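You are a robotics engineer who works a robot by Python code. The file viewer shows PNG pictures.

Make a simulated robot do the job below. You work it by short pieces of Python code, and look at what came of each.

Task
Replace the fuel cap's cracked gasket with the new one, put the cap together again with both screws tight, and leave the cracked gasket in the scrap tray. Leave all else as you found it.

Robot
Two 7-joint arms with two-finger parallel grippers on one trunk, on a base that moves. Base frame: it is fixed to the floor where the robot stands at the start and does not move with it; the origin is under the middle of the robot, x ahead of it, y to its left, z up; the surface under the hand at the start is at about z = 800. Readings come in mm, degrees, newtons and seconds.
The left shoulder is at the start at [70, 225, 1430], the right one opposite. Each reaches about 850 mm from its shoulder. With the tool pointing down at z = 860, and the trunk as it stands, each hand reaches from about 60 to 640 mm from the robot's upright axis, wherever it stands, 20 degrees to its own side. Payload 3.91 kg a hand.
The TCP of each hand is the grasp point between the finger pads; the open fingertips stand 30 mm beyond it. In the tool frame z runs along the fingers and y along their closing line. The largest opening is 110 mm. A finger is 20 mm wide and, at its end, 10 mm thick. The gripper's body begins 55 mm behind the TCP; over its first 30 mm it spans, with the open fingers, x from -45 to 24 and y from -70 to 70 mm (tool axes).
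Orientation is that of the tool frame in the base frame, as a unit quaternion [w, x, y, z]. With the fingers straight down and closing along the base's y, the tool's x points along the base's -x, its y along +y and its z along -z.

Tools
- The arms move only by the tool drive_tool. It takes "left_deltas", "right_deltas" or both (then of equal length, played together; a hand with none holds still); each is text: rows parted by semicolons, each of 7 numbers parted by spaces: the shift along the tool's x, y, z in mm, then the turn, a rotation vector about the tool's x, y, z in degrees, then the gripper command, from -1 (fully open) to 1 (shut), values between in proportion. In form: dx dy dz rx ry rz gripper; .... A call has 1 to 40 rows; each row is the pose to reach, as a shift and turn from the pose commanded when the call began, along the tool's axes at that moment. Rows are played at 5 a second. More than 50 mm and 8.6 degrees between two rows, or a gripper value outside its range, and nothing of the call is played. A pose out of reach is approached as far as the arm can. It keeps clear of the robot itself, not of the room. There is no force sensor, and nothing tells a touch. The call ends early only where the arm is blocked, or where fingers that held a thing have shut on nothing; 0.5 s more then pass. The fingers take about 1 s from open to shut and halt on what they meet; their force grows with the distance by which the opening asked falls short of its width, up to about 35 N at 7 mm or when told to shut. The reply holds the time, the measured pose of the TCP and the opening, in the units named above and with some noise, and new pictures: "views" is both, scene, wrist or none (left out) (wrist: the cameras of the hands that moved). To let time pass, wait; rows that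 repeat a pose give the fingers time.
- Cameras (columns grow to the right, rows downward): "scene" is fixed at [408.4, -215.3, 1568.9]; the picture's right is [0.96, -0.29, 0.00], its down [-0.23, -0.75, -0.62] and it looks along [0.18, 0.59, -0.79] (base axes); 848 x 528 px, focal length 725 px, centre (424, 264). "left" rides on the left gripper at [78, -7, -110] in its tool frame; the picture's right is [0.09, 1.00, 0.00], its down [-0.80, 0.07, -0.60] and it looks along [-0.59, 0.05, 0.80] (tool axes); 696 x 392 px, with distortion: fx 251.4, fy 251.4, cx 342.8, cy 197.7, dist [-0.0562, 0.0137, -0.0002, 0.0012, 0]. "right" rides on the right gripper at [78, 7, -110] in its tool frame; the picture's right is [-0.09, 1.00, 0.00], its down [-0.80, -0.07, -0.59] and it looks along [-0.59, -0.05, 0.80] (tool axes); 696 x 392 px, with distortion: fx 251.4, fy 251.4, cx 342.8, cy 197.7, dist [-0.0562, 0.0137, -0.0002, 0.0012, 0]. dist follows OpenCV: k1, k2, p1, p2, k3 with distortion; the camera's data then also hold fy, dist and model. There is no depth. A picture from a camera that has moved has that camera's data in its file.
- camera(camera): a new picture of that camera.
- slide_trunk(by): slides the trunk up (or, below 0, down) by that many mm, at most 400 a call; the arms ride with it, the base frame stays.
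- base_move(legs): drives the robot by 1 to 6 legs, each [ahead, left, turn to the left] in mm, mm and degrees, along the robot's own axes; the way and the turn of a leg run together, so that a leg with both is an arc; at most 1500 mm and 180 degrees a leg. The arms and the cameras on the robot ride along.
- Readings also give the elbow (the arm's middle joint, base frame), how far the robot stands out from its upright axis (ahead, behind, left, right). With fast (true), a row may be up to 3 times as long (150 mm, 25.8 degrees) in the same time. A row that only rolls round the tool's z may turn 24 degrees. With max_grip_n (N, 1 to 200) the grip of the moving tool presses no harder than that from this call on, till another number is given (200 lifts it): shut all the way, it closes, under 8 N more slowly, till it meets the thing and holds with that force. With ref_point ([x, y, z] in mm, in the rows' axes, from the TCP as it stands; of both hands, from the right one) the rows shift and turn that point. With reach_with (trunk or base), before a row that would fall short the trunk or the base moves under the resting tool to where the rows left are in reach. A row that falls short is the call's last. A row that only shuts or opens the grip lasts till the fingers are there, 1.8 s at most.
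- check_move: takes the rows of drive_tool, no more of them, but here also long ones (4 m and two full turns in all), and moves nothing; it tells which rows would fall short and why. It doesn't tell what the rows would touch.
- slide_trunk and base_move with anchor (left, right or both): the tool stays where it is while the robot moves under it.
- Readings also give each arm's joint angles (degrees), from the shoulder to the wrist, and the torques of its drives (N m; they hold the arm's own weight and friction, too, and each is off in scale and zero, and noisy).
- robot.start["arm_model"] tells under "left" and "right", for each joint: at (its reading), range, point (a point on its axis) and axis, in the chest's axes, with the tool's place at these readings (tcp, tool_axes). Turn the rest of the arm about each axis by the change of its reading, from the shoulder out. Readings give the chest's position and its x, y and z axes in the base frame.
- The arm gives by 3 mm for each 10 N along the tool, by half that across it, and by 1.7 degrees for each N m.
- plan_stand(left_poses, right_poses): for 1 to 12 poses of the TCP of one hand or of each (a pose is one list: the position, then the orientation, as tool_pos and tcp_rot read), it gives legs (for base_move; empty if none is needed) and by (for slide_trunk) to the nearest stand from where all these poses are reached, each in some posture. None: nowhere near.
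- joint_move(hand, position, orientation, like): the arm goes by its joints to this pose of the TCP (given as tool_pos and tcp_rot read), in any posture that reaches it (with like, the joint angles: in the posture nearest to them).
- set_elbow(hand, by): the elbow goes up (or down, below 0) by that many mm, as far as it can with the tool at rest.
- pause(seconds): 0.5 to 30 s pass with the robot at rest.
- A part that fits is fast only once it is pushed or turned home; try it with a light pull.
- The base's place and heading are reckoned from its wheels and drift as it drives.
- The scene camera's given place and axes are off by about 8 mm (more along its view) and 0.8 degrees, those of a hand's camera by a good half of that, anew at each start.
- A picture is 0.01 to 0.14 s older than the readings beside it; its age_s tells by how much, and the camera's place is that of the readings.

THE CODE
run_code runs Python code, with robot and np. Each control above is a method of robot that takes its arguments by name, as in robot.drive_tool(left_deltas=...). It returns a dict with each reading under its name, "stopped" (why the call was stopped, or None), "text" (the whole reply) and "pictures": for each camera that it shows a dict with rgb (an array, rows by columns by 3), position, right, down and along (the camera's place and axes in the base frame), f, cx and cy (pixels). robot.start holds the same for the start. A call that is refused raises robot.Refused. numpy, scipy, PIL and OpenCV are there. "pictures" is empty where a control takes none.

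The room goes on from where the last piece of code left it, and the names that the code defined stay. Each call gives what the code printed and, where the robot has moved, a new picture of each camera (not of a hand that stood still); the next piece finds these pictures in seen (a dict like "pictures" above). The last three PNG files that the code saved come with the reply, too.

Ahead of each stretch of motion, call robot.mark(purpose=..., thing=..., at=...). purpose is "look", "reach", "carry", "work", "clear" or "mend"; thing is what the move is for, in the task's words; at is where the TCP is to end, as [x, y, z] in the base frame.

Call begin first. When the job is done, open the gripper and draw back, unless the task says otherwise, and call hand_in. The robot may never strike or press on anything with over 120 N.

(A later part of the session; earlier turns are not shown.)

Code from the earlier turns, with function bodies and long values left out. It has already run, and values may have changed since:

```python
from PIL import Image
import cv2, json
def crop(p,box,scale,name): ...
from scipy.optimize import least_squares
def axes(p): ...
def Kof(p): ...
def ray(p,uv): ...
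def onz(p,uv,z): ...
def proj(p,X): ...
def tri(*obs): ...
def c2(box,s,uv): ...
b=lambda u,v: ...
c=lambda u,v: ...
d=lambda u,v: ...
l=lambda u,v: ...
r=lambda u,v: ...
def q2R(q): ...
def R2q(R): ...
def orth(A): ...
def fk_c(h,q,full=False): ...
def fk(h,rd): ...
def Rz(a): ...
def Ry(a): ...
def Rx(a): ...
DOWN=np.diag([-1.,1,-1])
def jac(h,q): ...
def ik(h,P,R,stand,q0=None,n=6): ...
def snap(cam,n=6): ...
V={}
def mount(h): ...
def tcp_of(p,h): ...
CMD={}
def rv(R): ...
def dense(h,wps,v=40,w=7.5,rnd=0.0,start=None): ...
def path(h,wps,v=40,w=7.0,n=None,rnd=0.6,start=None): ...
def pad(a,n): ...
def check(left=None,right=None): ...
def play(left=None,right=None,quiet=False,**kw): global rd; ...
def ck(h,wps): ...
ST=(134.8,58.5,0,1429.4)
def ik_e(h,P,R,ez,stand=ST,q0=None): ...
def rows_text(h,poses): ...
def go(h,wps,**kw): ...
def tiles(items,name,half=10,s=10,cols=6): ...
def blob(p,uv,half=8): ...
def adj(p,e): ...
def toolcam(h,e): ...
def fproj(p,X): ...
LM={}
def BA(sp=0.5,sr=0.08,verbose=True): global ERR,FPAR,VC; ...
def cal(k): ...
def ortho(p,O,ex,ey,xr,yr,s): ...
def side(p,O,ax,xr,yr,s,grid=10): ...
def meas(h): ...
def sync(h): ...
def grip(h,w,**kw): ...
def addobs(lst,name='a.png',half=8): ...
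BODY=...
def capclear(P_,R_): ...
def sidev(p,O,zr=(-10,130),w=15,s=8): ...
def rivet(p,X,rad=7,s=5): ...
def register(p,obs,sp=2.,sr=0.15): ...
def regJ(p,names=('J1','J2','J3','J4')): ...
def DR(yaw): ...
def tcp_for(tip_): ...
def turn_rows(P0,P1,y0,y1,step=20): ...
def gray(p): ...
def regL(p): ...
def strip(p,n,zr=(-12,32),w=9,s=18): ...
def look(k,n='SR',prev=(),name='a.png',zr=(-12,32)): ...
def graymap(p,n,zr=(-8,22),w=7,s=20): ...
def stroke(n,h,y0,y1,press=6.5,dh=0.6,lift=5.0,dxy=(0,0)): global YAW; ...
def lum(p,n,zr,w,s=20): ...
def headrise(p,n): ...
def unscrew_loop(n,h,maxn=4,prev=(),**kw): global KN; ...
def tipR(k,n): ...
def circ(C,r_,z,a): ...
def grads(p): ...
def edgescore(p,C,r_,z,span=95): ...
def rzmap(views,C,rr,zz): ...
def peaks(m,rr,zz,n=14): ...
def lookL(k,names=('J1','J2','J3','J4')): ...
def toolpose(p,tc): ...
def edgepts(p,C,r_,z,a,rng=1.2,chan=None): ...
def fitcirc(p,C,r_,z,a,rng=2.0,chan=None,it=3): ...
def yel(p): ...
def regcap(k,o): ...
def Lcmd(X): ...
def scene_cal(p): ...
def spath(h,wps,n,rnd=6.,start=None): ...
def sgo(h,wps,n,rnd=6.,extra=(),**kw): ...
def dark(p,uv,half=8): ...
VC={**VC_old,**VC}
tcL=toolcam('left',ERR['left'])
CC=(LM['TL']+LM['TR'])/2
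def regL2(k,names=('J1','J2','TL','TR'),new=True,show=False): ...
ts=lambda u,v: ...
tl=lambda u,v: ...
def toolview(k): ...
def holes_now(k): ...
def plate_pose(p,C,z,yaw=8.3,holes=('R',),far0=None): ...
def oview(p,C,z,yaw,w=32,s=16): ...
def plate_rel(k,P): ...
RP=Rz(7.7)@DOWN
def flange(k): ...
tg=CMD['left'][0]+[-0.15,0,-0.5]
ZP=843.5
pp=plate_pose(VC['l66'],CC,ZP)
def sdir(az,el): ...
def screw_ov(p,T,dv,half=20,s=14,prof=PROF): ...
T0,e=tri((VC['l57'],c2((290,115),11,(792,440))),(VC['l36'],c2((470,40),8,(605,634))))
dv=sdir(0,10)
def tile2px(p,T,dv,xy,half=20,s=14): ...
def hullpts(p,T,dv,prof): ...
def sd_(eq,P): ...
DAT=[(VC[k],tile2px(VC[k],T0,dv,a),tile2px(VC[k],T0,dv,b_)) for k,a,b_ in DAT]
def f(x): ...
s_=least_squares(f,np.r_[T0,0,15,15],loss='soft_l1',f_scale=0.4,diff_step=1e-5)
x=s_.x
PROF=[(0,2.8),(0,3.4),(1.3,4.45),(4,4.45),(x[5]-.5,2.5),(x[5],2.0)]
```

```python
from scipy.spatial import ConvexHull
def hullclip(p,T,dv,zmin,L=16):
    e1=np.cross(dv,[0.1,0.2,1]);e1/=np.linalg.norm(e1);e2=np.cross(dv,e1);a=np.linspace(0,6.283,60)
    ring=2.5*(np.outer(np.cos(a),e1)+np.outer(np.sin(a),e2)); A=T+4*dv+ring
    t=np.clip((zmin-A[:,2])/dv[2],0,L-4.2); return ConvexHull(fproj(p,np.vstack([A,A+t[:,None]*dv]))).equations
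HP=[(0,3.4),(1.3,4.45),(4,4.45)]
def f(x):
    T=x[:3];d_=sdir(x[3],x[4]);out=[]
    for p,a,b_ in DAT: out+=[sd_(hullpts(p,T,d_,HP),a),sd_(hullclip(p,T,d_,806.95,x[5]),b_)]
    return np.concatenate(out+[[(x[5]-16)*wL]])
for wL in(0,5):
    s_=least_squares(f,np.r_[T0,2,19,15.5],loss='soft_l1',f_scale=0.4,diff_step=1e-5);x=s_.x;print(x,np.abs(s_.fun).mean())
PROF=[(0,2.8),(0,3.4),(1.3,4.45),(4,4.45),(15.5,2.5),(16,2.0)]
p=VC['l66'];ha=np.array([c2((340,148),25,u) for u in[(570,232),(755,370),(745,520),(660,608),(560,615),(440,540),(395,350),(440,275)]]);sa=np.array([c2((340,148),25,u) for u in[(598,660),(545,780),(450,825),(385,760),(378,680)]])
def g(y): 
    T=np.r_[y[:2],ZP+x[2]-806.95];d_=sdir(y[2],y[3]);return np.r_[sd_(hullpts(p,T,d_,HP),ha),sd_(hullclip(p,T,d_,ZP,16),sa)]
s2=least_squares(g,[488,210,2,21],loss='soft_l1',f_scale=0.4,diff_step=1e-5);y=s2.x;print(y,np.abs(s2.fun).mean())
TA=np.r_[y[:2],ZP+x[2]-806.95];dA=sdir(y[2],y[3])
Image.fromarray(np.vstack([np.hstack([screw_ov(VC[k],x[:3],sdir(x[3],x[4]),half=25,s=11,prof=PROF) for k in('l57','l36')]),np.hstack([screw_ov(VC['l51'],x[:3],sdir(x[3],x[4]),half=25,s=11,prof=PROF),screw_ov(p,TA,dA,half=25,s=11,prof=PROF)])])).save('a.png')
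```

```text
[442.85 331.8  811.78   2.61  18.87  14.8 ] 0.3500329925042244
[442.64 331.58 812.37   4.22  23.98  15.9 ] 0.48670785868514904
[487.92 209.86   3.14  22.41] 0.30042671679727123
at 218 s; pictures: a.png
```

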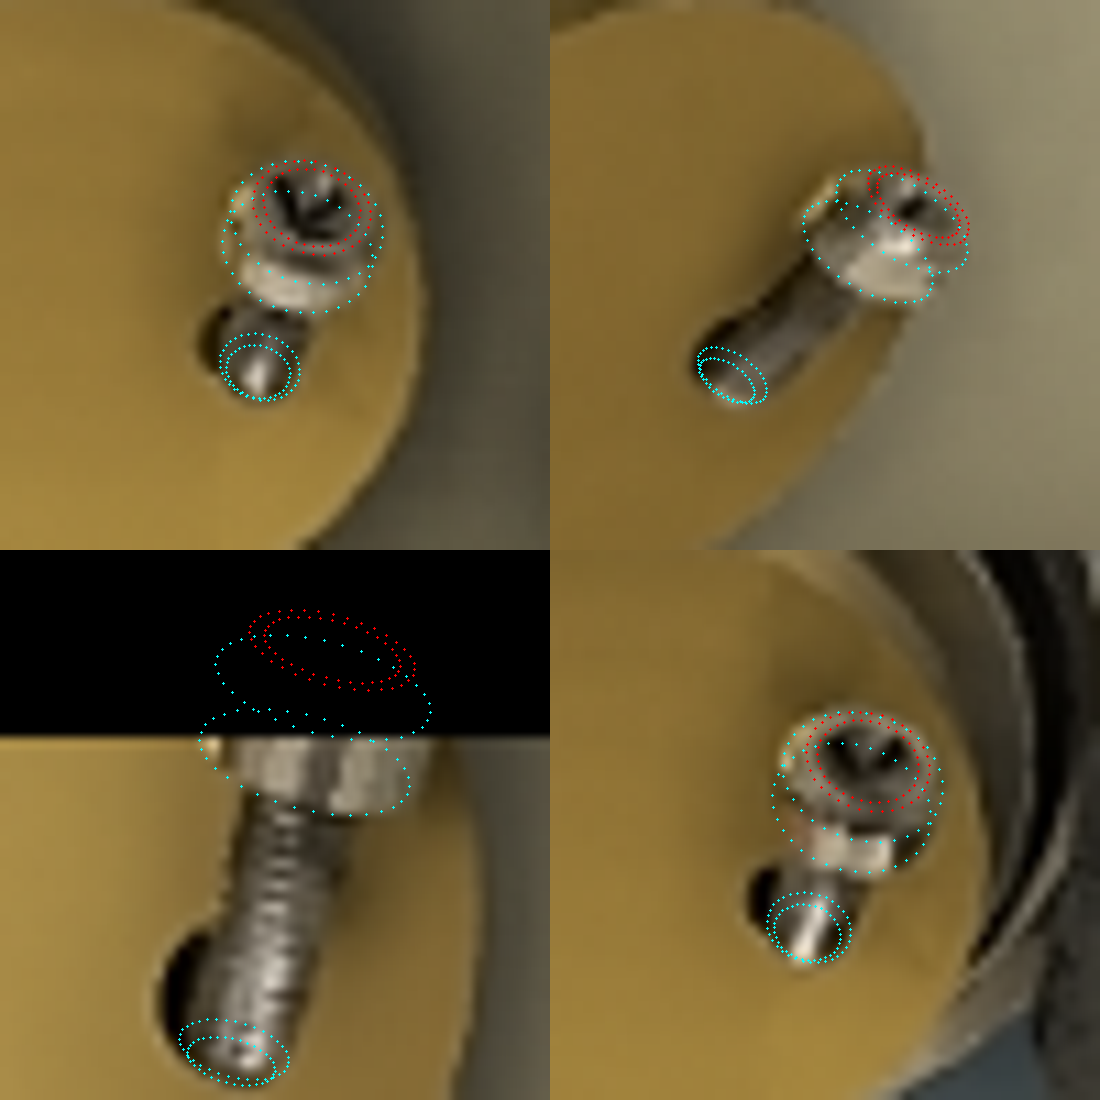

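```python
RA=Rz(3.0)@DOWN; PA=np.r_[TA[:2]+(5.7-10)*Rz(3.0)[:2,0],875.4];print(PA)
DL=np.array([0.0,-0.7,0.0]);P0=CMD['left'][0].copy()
# insertion posture, checked beforehand
def RI(head,pitch): return Rz(head+180)@Ry(90-pitch)@DOWN
for hd in(-10,-25,-40,-60):
    Rr=RI(hd,22);Pp_=np.r_[LM['TR'][:2],ZP]-Rr@[-19,0,32.5]
    q,e,mg=ik('left',Pp_,Rr,ST,q0=[0,30,-40,80,10,20,-150],n=1);print(hd,Pp_,q.round(0),round(e,1),Rr[:,0],Rr[:,2])
robot.mark(purpose='mend',thing="screw",at=PA.tolist())
sgo('left',[(P0+[0,0,10],RP,54),(Lcmd(PA+[0,0,4.5]),RA,36),(Lcmd(PA+[0,0,2]),RA,28)],7,rnd=3,extra=(24,))
P,R=regL2('l67',names=('J1','J2'))
Image.fromarray(screw_ov(VC['l67'],TA,dA,half=40,s=13,prof=PROF)).save('a.png');print('screw in tool',R.T@(TA-P),R.T@(TA+16*dA-P))
```

```text
[483.63 209.64 875.4 ]
-10 [480.08 191.39 873.29] [   0.   35.  -84.   82.   62.   -9. -137.] 0.0 [ 0.37 -0.07  0.93] [ 0.91 -0.16 -0.37]
-25 [481.89 197.12 873.29] [   7.   43.  -91.   84.   53.   -1. -134.] 0.0 [ 0.34 -0.16  0.93] [ 0.84 -0.39 -0.37]
-40 [485.12 202.18 873.29] [  14.   49.  -95.   84.   42.   10. -133.] 0.0 [ 0.29 -0.24  0.93] [ 0.71 -0.6  -0.37]
-60 [491.24 207.32 873.29] [  26.   51. -101.   79.   29.   27. -133.] 0.0 [ 0.19 -0.32  0.93] [ 0.46 -0.8  -0.37]
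left t 219.8 cmd [483.63 210.34 877.4 ] cam-cmd [-0.68 -1.06  0.64] [-0.05 -0.04 -0.21] read-cam [ 2.96  2.22 -1.44] w 23.5 
   q [14.0, 32.6, -45.5, 91.0, -70.4, -55.2, 115.0] tq [7.31, 2.06, 6.22, 5.07, -0.05, -0.08, 0.0] chest [138.7, 58.2, 1429.8]
l67 ['J1', 'J2'] res 0.09 tool [483.71 209.69 877.13] rel CC [-17.59  11.42  41.55] rot err [-0.03 -0.05 -0.22] seen-cmd [ 0.09 -0.65 -0.27]
screw in tool [-4.19 -0.01 28.22] [-18.98   0.08  34.33]
at 220 s; pictures: scene, left, a.png
```

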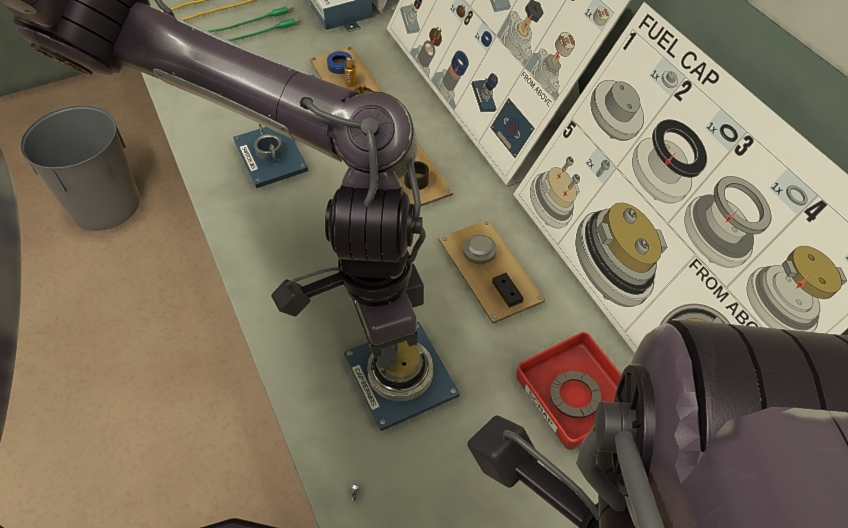

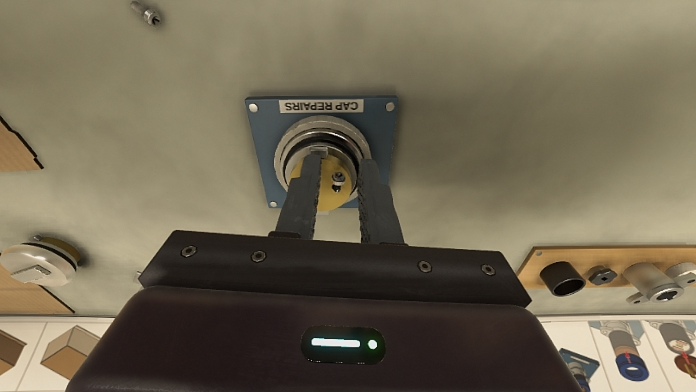

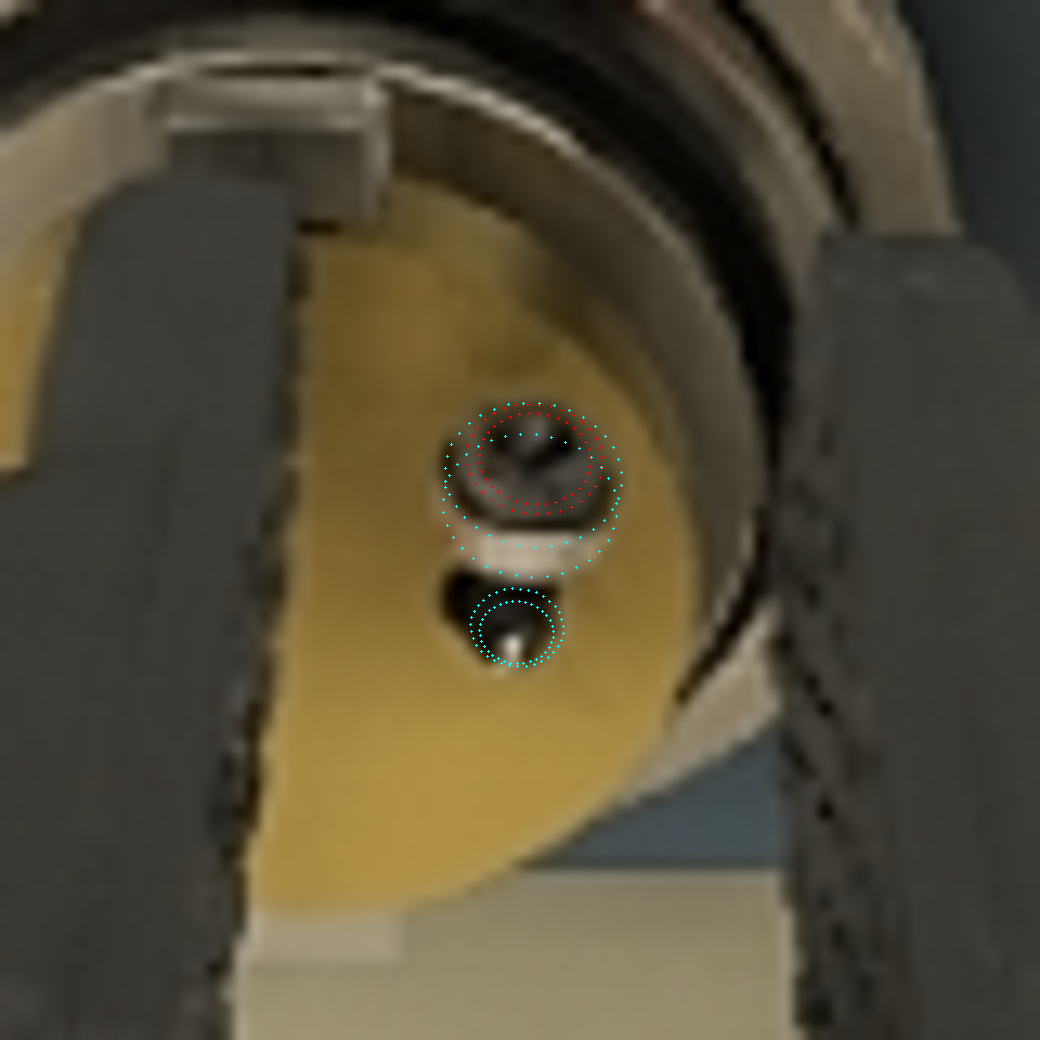

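```python
V['s67']=snap('scene',6);VC['s67']=scene_cal(V['s67'])
crop(V['l67'],(120,0,175,40),20,'a.png')
XB=np.array([415.4,79,802.])
Image.fromarray(np.hstack([ortho(VC[k],XB,[0,-1,0],[-1,0,0],(-16,16),(-16,16),18) for k in('l67','s67')])).save('b.png')
```

```text
at 220 s; pictures: a.png, b.png
```

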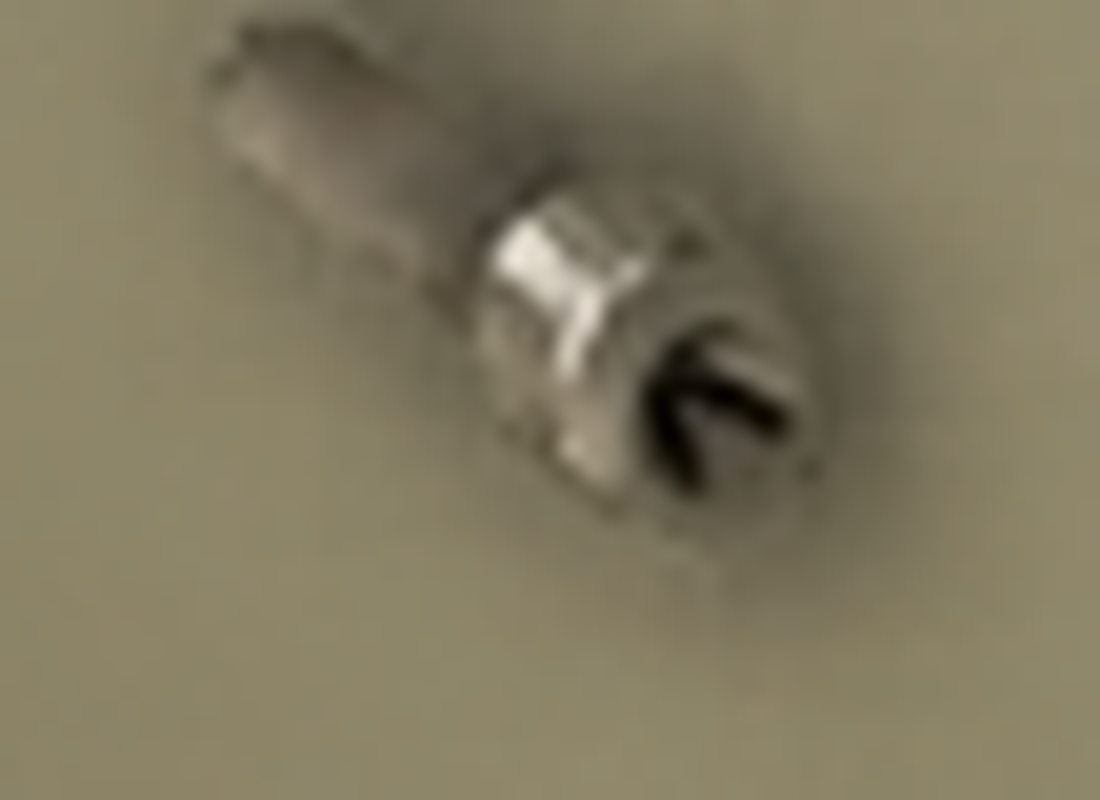

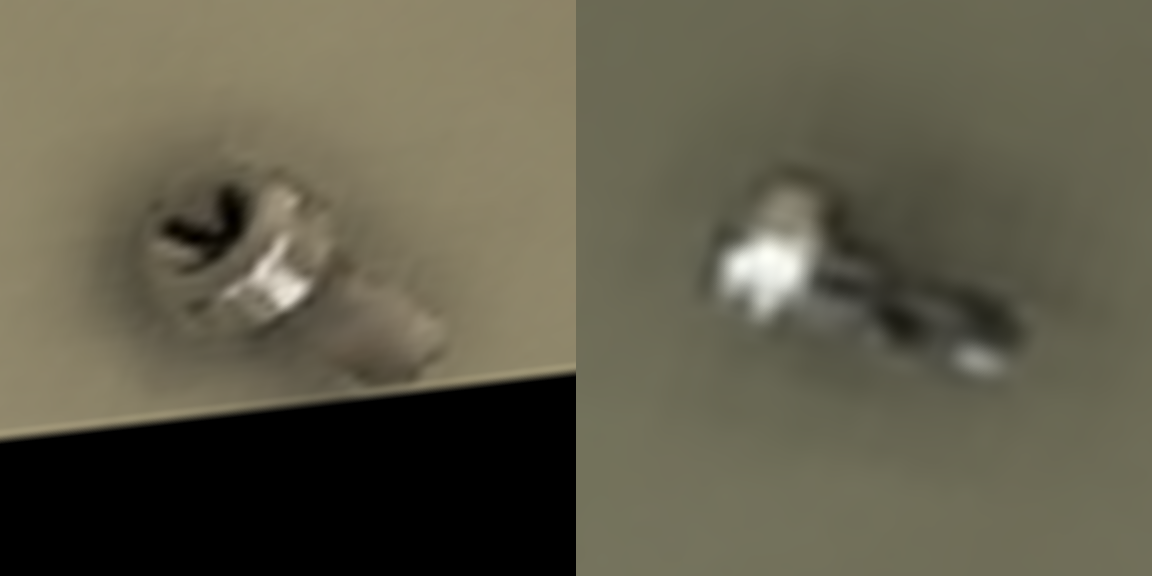

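```python
tg=CMD['left'][0]+[0.1,0,-1.7]
play([(tg,RA,w) for w in(19,15,11.5,11.5,0)])
P,R=regL2('l68',names=('J1','J2'));PGA,RGA=P,R
print('screw in tool',R.T@(TA-P),R.T@(TA+16*dA-P))
Image.fromarray(screw_ov(VC['l68'],TA,dA,half=25,s=20,prof=PROF)).save('a.png')
```

```text
left t 221.2 cmd [483.73 210.34 875.7 ] cam-cmd [-0.11 -1.26 -1.66] [-0.    0.19 -0.28] read-cam [0.78 1.62 0.76] w 7.9 
   q [14.1, 32.4, -45.6, 90.5, -70.2, -55.1, 114.6] tq [7.46, 1.68, 5.74, 4.67, 0.05, -0.04, -0.03] chest [138.7, 58.1, 1429.8]
l68 ['J1', 'J2'] res 0.06 tool [484.01 209.86 874.67] rel CC [-17.3   11.59  39.09] rot err [ 0.02  0.18 -0.28] seen-cmd [ 0.28 -0.48 -1.03]
screw in tool [-3.99 -0.2  25.74] [-18.8   -0.09  31.79]
at 221 s; pictures: scene, left, a.png
```

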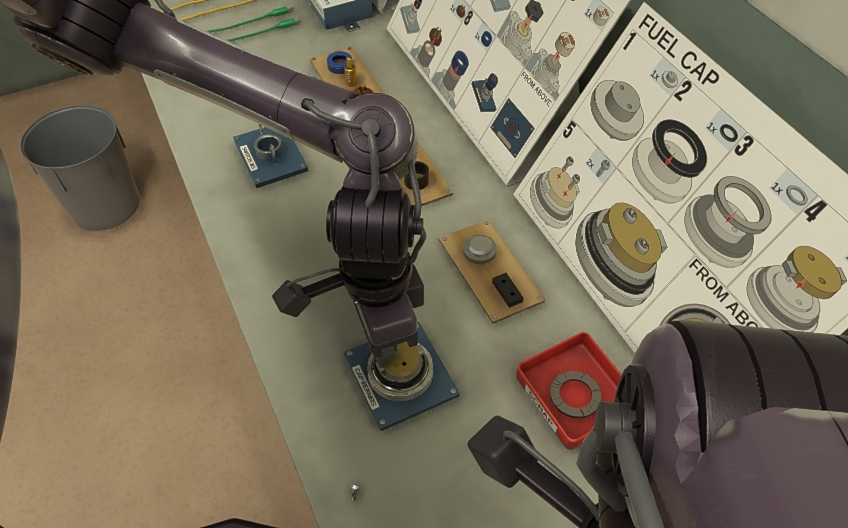

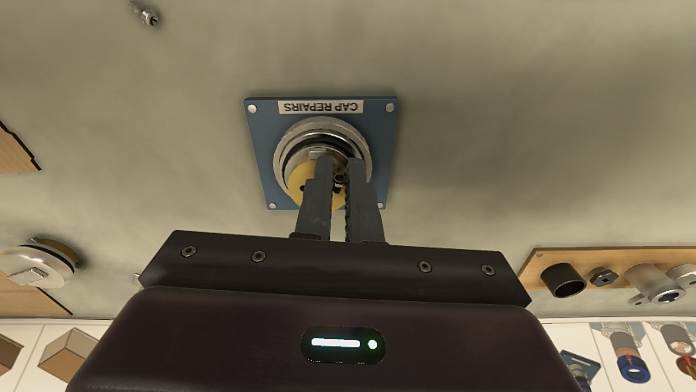

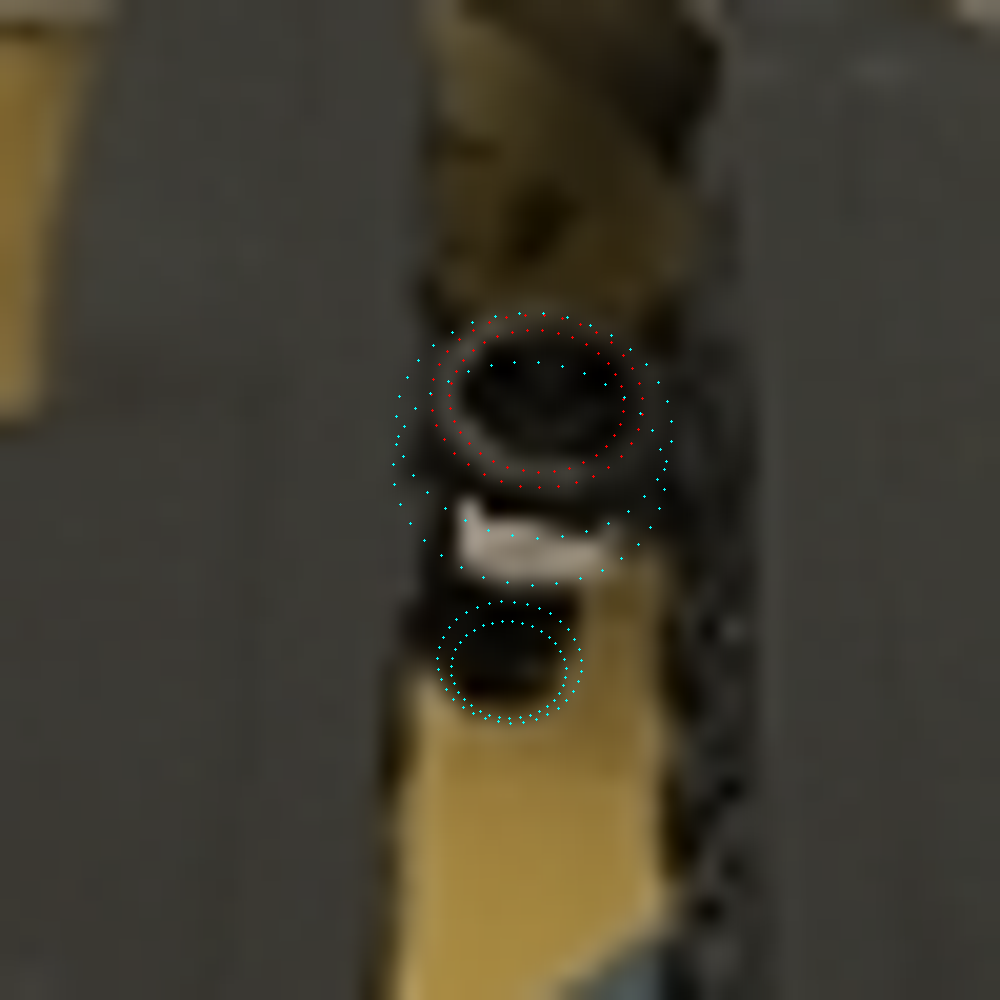

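```python
sgo('left',[(CMD['left'][0]+[0,0,24],RA,0)],6)
P,R=regL2('l69',names=('J1','J2','J3','J4'))
Tt=RGA.T@(TA-PGA);dt=RGA.T@dA
Image.fromarray(np.hstack([screw_ov(toolview(k),Tt,dt,half=16,s=20,prof=PROF) for k in('l68','l69')])).save('a.png')
Image.fromarray(oview(VC['l69'],CC,ZP,7.6,w=34,s=13)).save('b.png')
```

```text
left t 222.7 cmd [483.73 210.34 899.7 ] cam-cmd [ 0.98 -0.28 -1.68] [-0.07  0.2  -0.27] read-cam [0.69 0.74 0.98] w 7.7 
   q [15.3, 32.9, -44.5, 94.1, -78.0, -55.1, 121.9] tq [8.0, 1.47, 6.37, 4.85, -0.06, -0.14, 0.0] chest [138.8, 58.1, 1429.6]
l69 ['J1', 'J2', 'J4'] res 0.18 tool [483.89 210.22 899.31] rel CC [-17.42  11.96  63.73] rot err [-0.08  0.18 -0.25] seen-cmd [ 0.16 -0.11 -0.39]
at 223 s; pictures: scene, left, a.png, b.png
```

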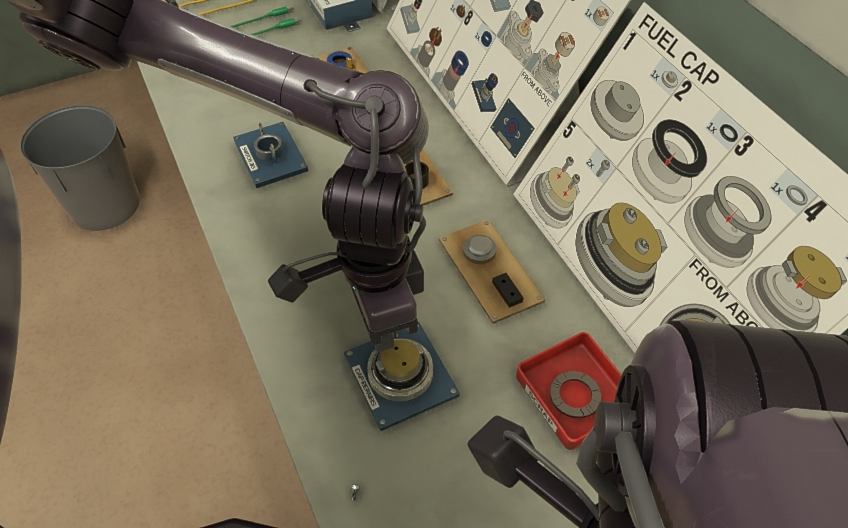

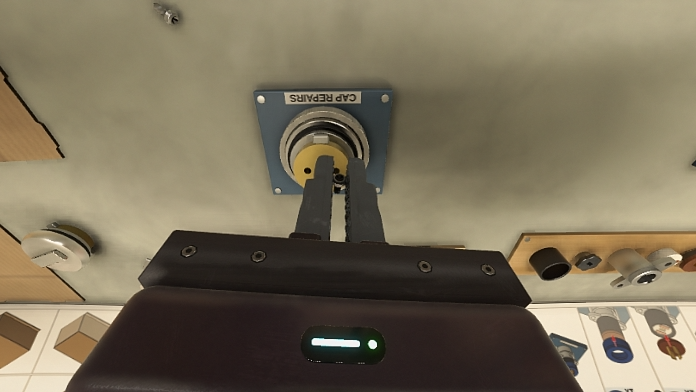

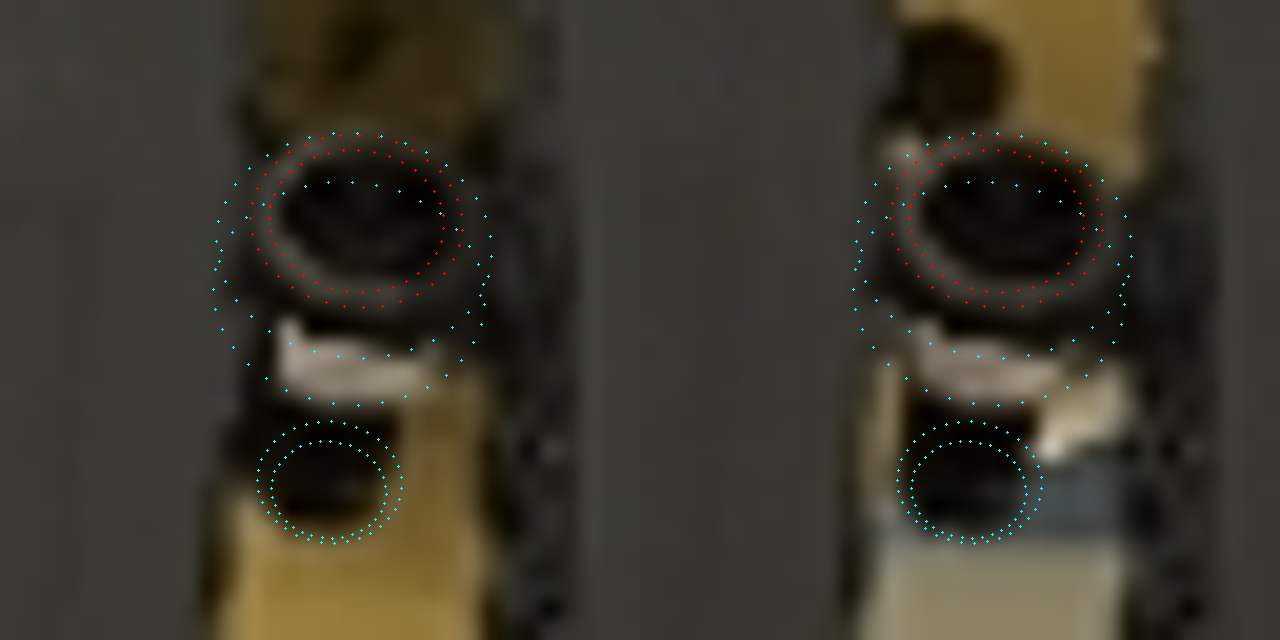

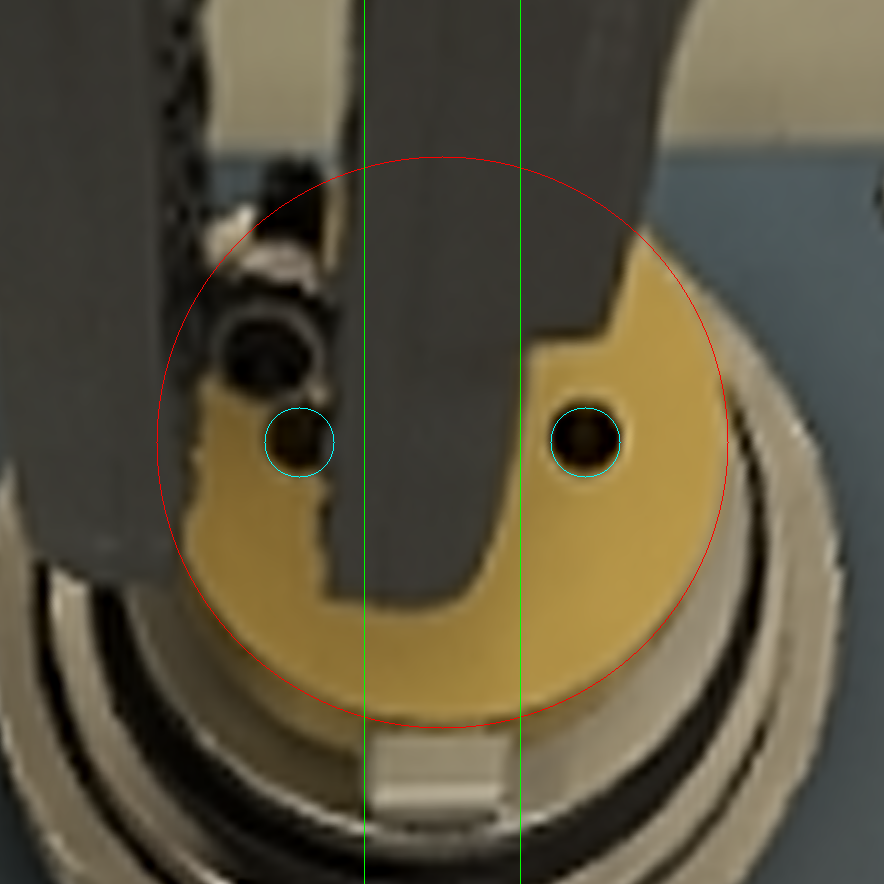

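```python
TILT=23.0; Tt=np.array([-3.99,-0.1,25.74]); dt=np.array([-np.cos(np.radians(TILT)),0,np.sin(np.radians(TILT))]); tipT=Tt+16*dt
HR=np.r_[LM['TR'][:2]+[0.3,0.03],ZP]; HL=np.r_[LM['TL'][:2]+[0.25,0.03],ZP]
def swing(yaw0,head,pitch,tipT,X1,n,up=22,w=0):
    P0,R0_,_=CMD['left']; X0=P0+R0_@tipT; rows=[]
    for t in np.arange(1,n+1)/n:
        u=3*t*t-2*t**3; v=np.clip((t-0.2)/0.8,0,1); v=3*v*v-2*v**3
        yaw=yaw0+(head-180-yaw0)*u
        R=Rz(head+180)@Ry((90-pitch)*v)@Rz(-(head+180))@Rz(yaw)@DOWN
        X=X0+(X1-X0)*u; X[2]=X0[2]+(X1[2]-X0[2])*u**4+up*np.sin(np.pi*u)
        rows.append((X-R@tipT,R,w))
    return rows
for hd in(-25,-40,-55):
    rows=swing(3.0,hd,TILT,tipT,HR+[0,0,8],20)
    print(hd,check(rows),min((P_+BODY@R_.T)[:,2].min() for P_,R_,_ in rows))
```

```text
-25 every row is in reach 860.3032512233865
-40 every row is in reach 860.3032512233865
-55 every row is in reach 859.8359336992428
at 223 s; pictures: scene
```

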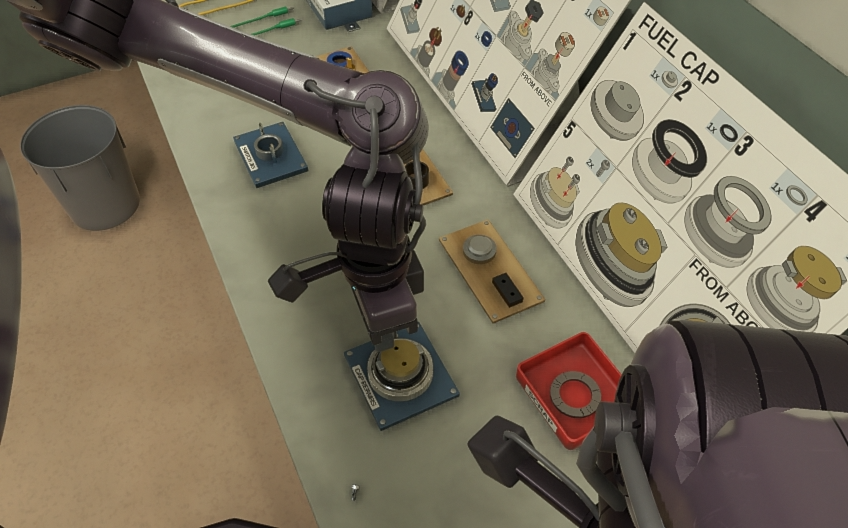

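```python
HD=-40
rows=swing(3.0,HD,TILT,tipT,HR+[0,0.4,8],22)
print(max(np.linalg.norm(rv(a[1].T@b_[1])) for a,b_ in zip(rows,rows[1:])))
robot.mark(purpose='carry',thing="screw",at=(rows[-1][0]-[0,0,14]).tolist())
play(rows,fast=True)
P,R=regL2('l70',names=('J1','J2','J3','J4'));V['s70']=snap('scene',6);VC['s70']=scene_cal(V['s70'])
print('tip - hole',P+R@tipT-HR,'axis',R@dt)
crop(V['l70'],(230,110,450,260),5,'a.png');crop(V['s70'],(350,290,450,400),9,'b.png')
```

```text
16.12082276324254
left t 227.3 cmd [486.03 201.97 881.23] cam-cmd [-0.18 -1.37 -0.24] [-0.1  -0.01  0.1 ] read-cam [0.96 2.6  0.21] w 7.7 
   q [14.7, 50.5, -94.7, 86.6, 41.2, 8.5, -133.4] tq [3.92, 4.33, 4.4, 3.56, 2.14, 0.75, -0.05] chest [138.7, 57.9, 1430.3]
l70 ['J2'] res 0.04 tool [485.93 201.6  880.47] rel CC [-15.38   3.33  44.89] rot err [-0.06 -0.01  0.1 ] seen-cmd [-0.1  -0.38 -0.76]
tip - hole [-0.07  0.02  7.26] axis [ 0. -0. -1.]
at 227 s; pictures: scene, left, a.png, b.png
```

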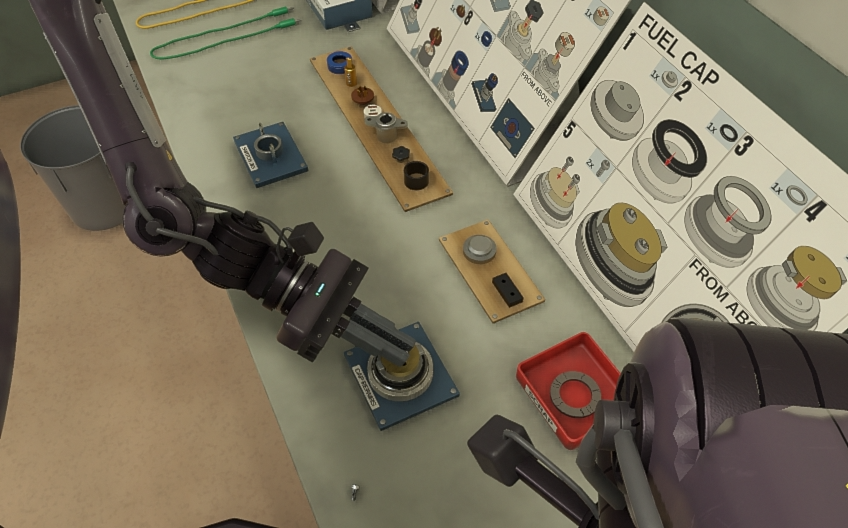

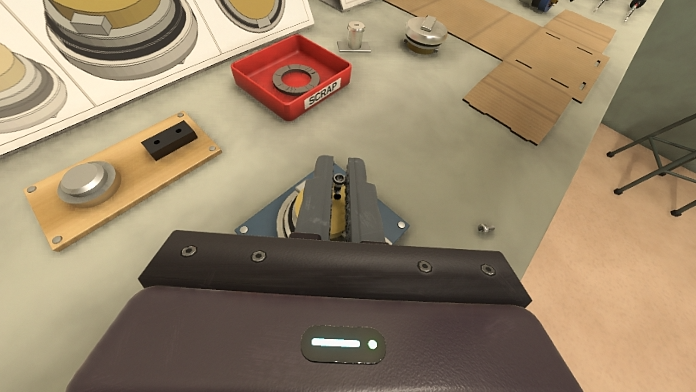

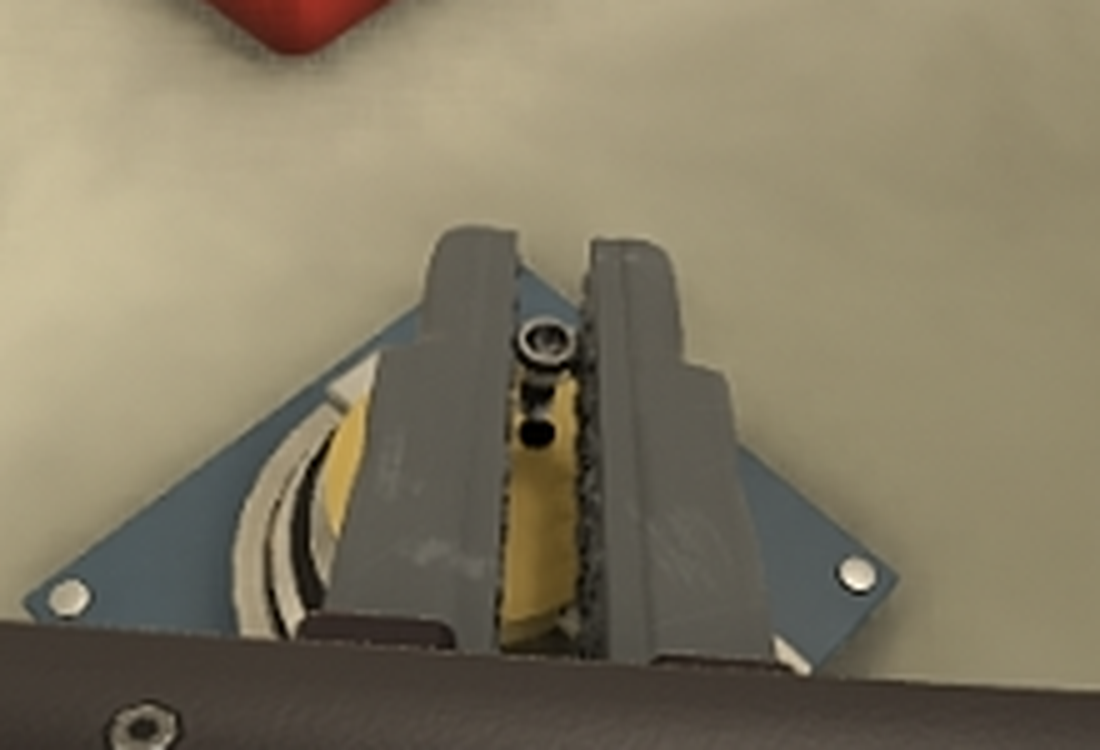

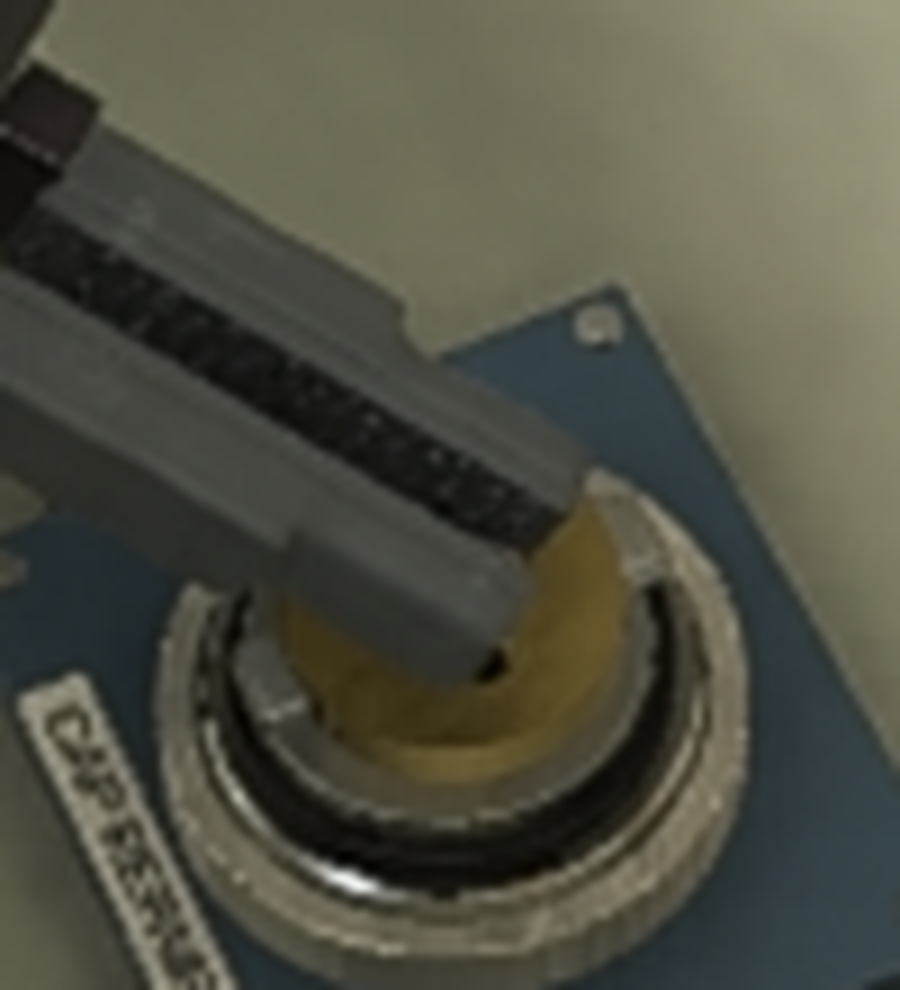

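```python
def rivetB(p,X,rad=6,s=5):
    im=ortho(p,X,[1,0,0],[0,1,0],(-rad-3,rad+3),(-rad-3,rad+3),s).astype(np.float32)
    g=(im[...,2]+5)/(im[...,0]+5)
    yy,xx=np.mgrid[-5*s:5*s+1,-5*s:5*s+1]/s; rr=np.hypot(xx,yy)
    k=(rr<2.8)/np.sum(rr<2.8)-((rr>3.2)&(rr<4.4))/np.sum((rr>3.2)&(rr<4.4))
    f=cv2.GaussianBlur(cv2.filter2D(g,-1,k.astype(np.float32),borderType=cv2.BORDER_REPLICATE),(0,0),2)
    m=5*s; ff=f[m:-m,m:-m]; j,i=np.unravel_index(ff.argmax(),ff.shape)
    return fproj(p,np.array(X)+[(i+m)/s-rad-3,(j+m)/s-rad-3,0])[0],ff.max()
def regI(k,new=True):
    if new: V[k]=snap('left',4)
    p=adj(V[k],ERR['left']); q=p
    for it in range(2):
        o=[]
        for n in('J1','J2','J3','J4','B1','B2','B3','B4'):
            uv=proj(q,LM[n])
            if not(8<uv[1]<260 and 8<uv[0]<688): continue
            u,s_=(rivet if n[0]=='J' else rivetB)(q,LM[n])
            if s_>(0.7 if n[0]=='J' else 0.15): o.append((LM[n],u,n))
        q,e,res=register(p,o,1.2,0.12)
    VC[k]=q; P,R=toolpose(q,tcL)
    print(k,[x[2] for x in o],'res',round(res,2),'tool',P,'seen-cmd',P-CMD['left'][0]); return P,R
P,R=regI('l70',new=False);p=VC['l70']
hs=onz(p,dark(p,c2((230,110),5,(537,433)),half=5),ZP);print('hole seen - HR',hs-HR,'tip - hole',P+R@tipT-hs)
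Image.fromarray(screw_ov(toolview('l70'),Tt,dt,half=22,s=22,prof=PROF)).save('a.png')
```

```text
l70 ['J2', 'J3', 'B1'] res 0.61 tool [486.19 201.83 880.26] seen-cmd [ 0.17 -0.14 -0.97]
hole seen - HR [-0.31  0.07  0.  ] tip - hole [0.47 0.13 7.06]
at 227 s; pictures: a.png
```

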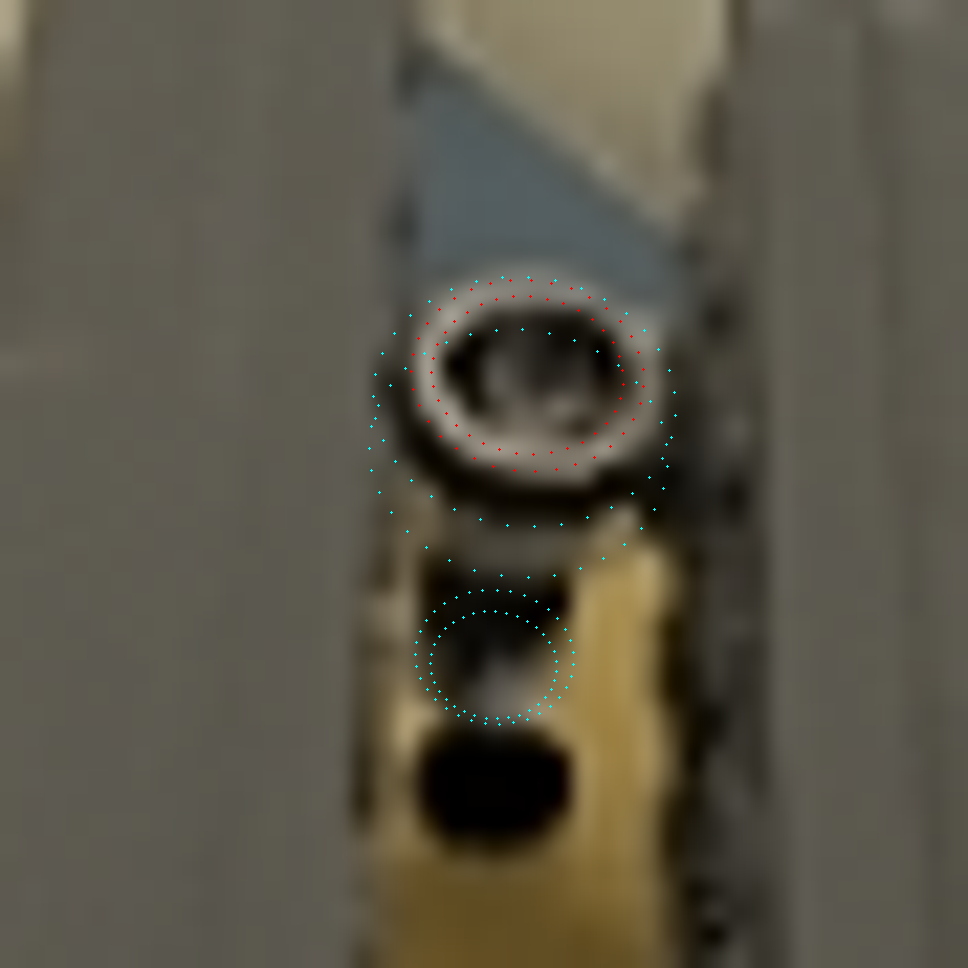

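```python
RIA=CMD['left'][1];P0=CMD['left'][0].copy();t1=P0+[-0.4,-0.15,-4];t2=t1+[0,0,-6]
sgo('left',[(t1,RIA,0),(t2,RIA,0)],7,rnd=1)
P,R=regI('l71');print('tip - hole',P+R@tipT-HR)
Image.fromarray(np.hstack([screw_ov(toolview(k),Tt,dt,half=22,s=14,prof=PROF) for k in('l70','l71')])).save('a.png')
V['s71']=snap('scene',6);VC['s71']=scene_cal(V['s71'])
Image.fromarray(np.hstack([oview(VC[k],CC,ZP,7.6,w=34,s=9) for k in('l70','l71')])).save('b.png')
Image.fromarray(np.hstack([oview(VC[k],CC,ZP,7.6,w=34,s=9) for k in('s70','s71')])).save('c.png')
```

```text
left t 229.2 cmd [485.63 201.82 871.23] cam-cmd [-0.04 -1.31 -1.07] [-0.25  0.07  0.22] read-cam [0.11 2.09 1.84] w 7.7 
   q [14.1, 48.8, -94.4, 83.7, 41.4, 9.5, -132.6] tq [3.98, 4.21, 4.05, 3.18, 2.25, 0.95, -0.06] chest [138.6, 57.9, 1430.3]
l71 ['J2', 'J3', 'B1', 'B3'] res 0.78 tool [486.28 202.09 870.09] seen-cmd [ 0.66  0.27 -1.14]
tip - hole [ 0.24  0.43 -3.11]
at 229 s; pictures: scene, left, a.png, b.png, c.png
```

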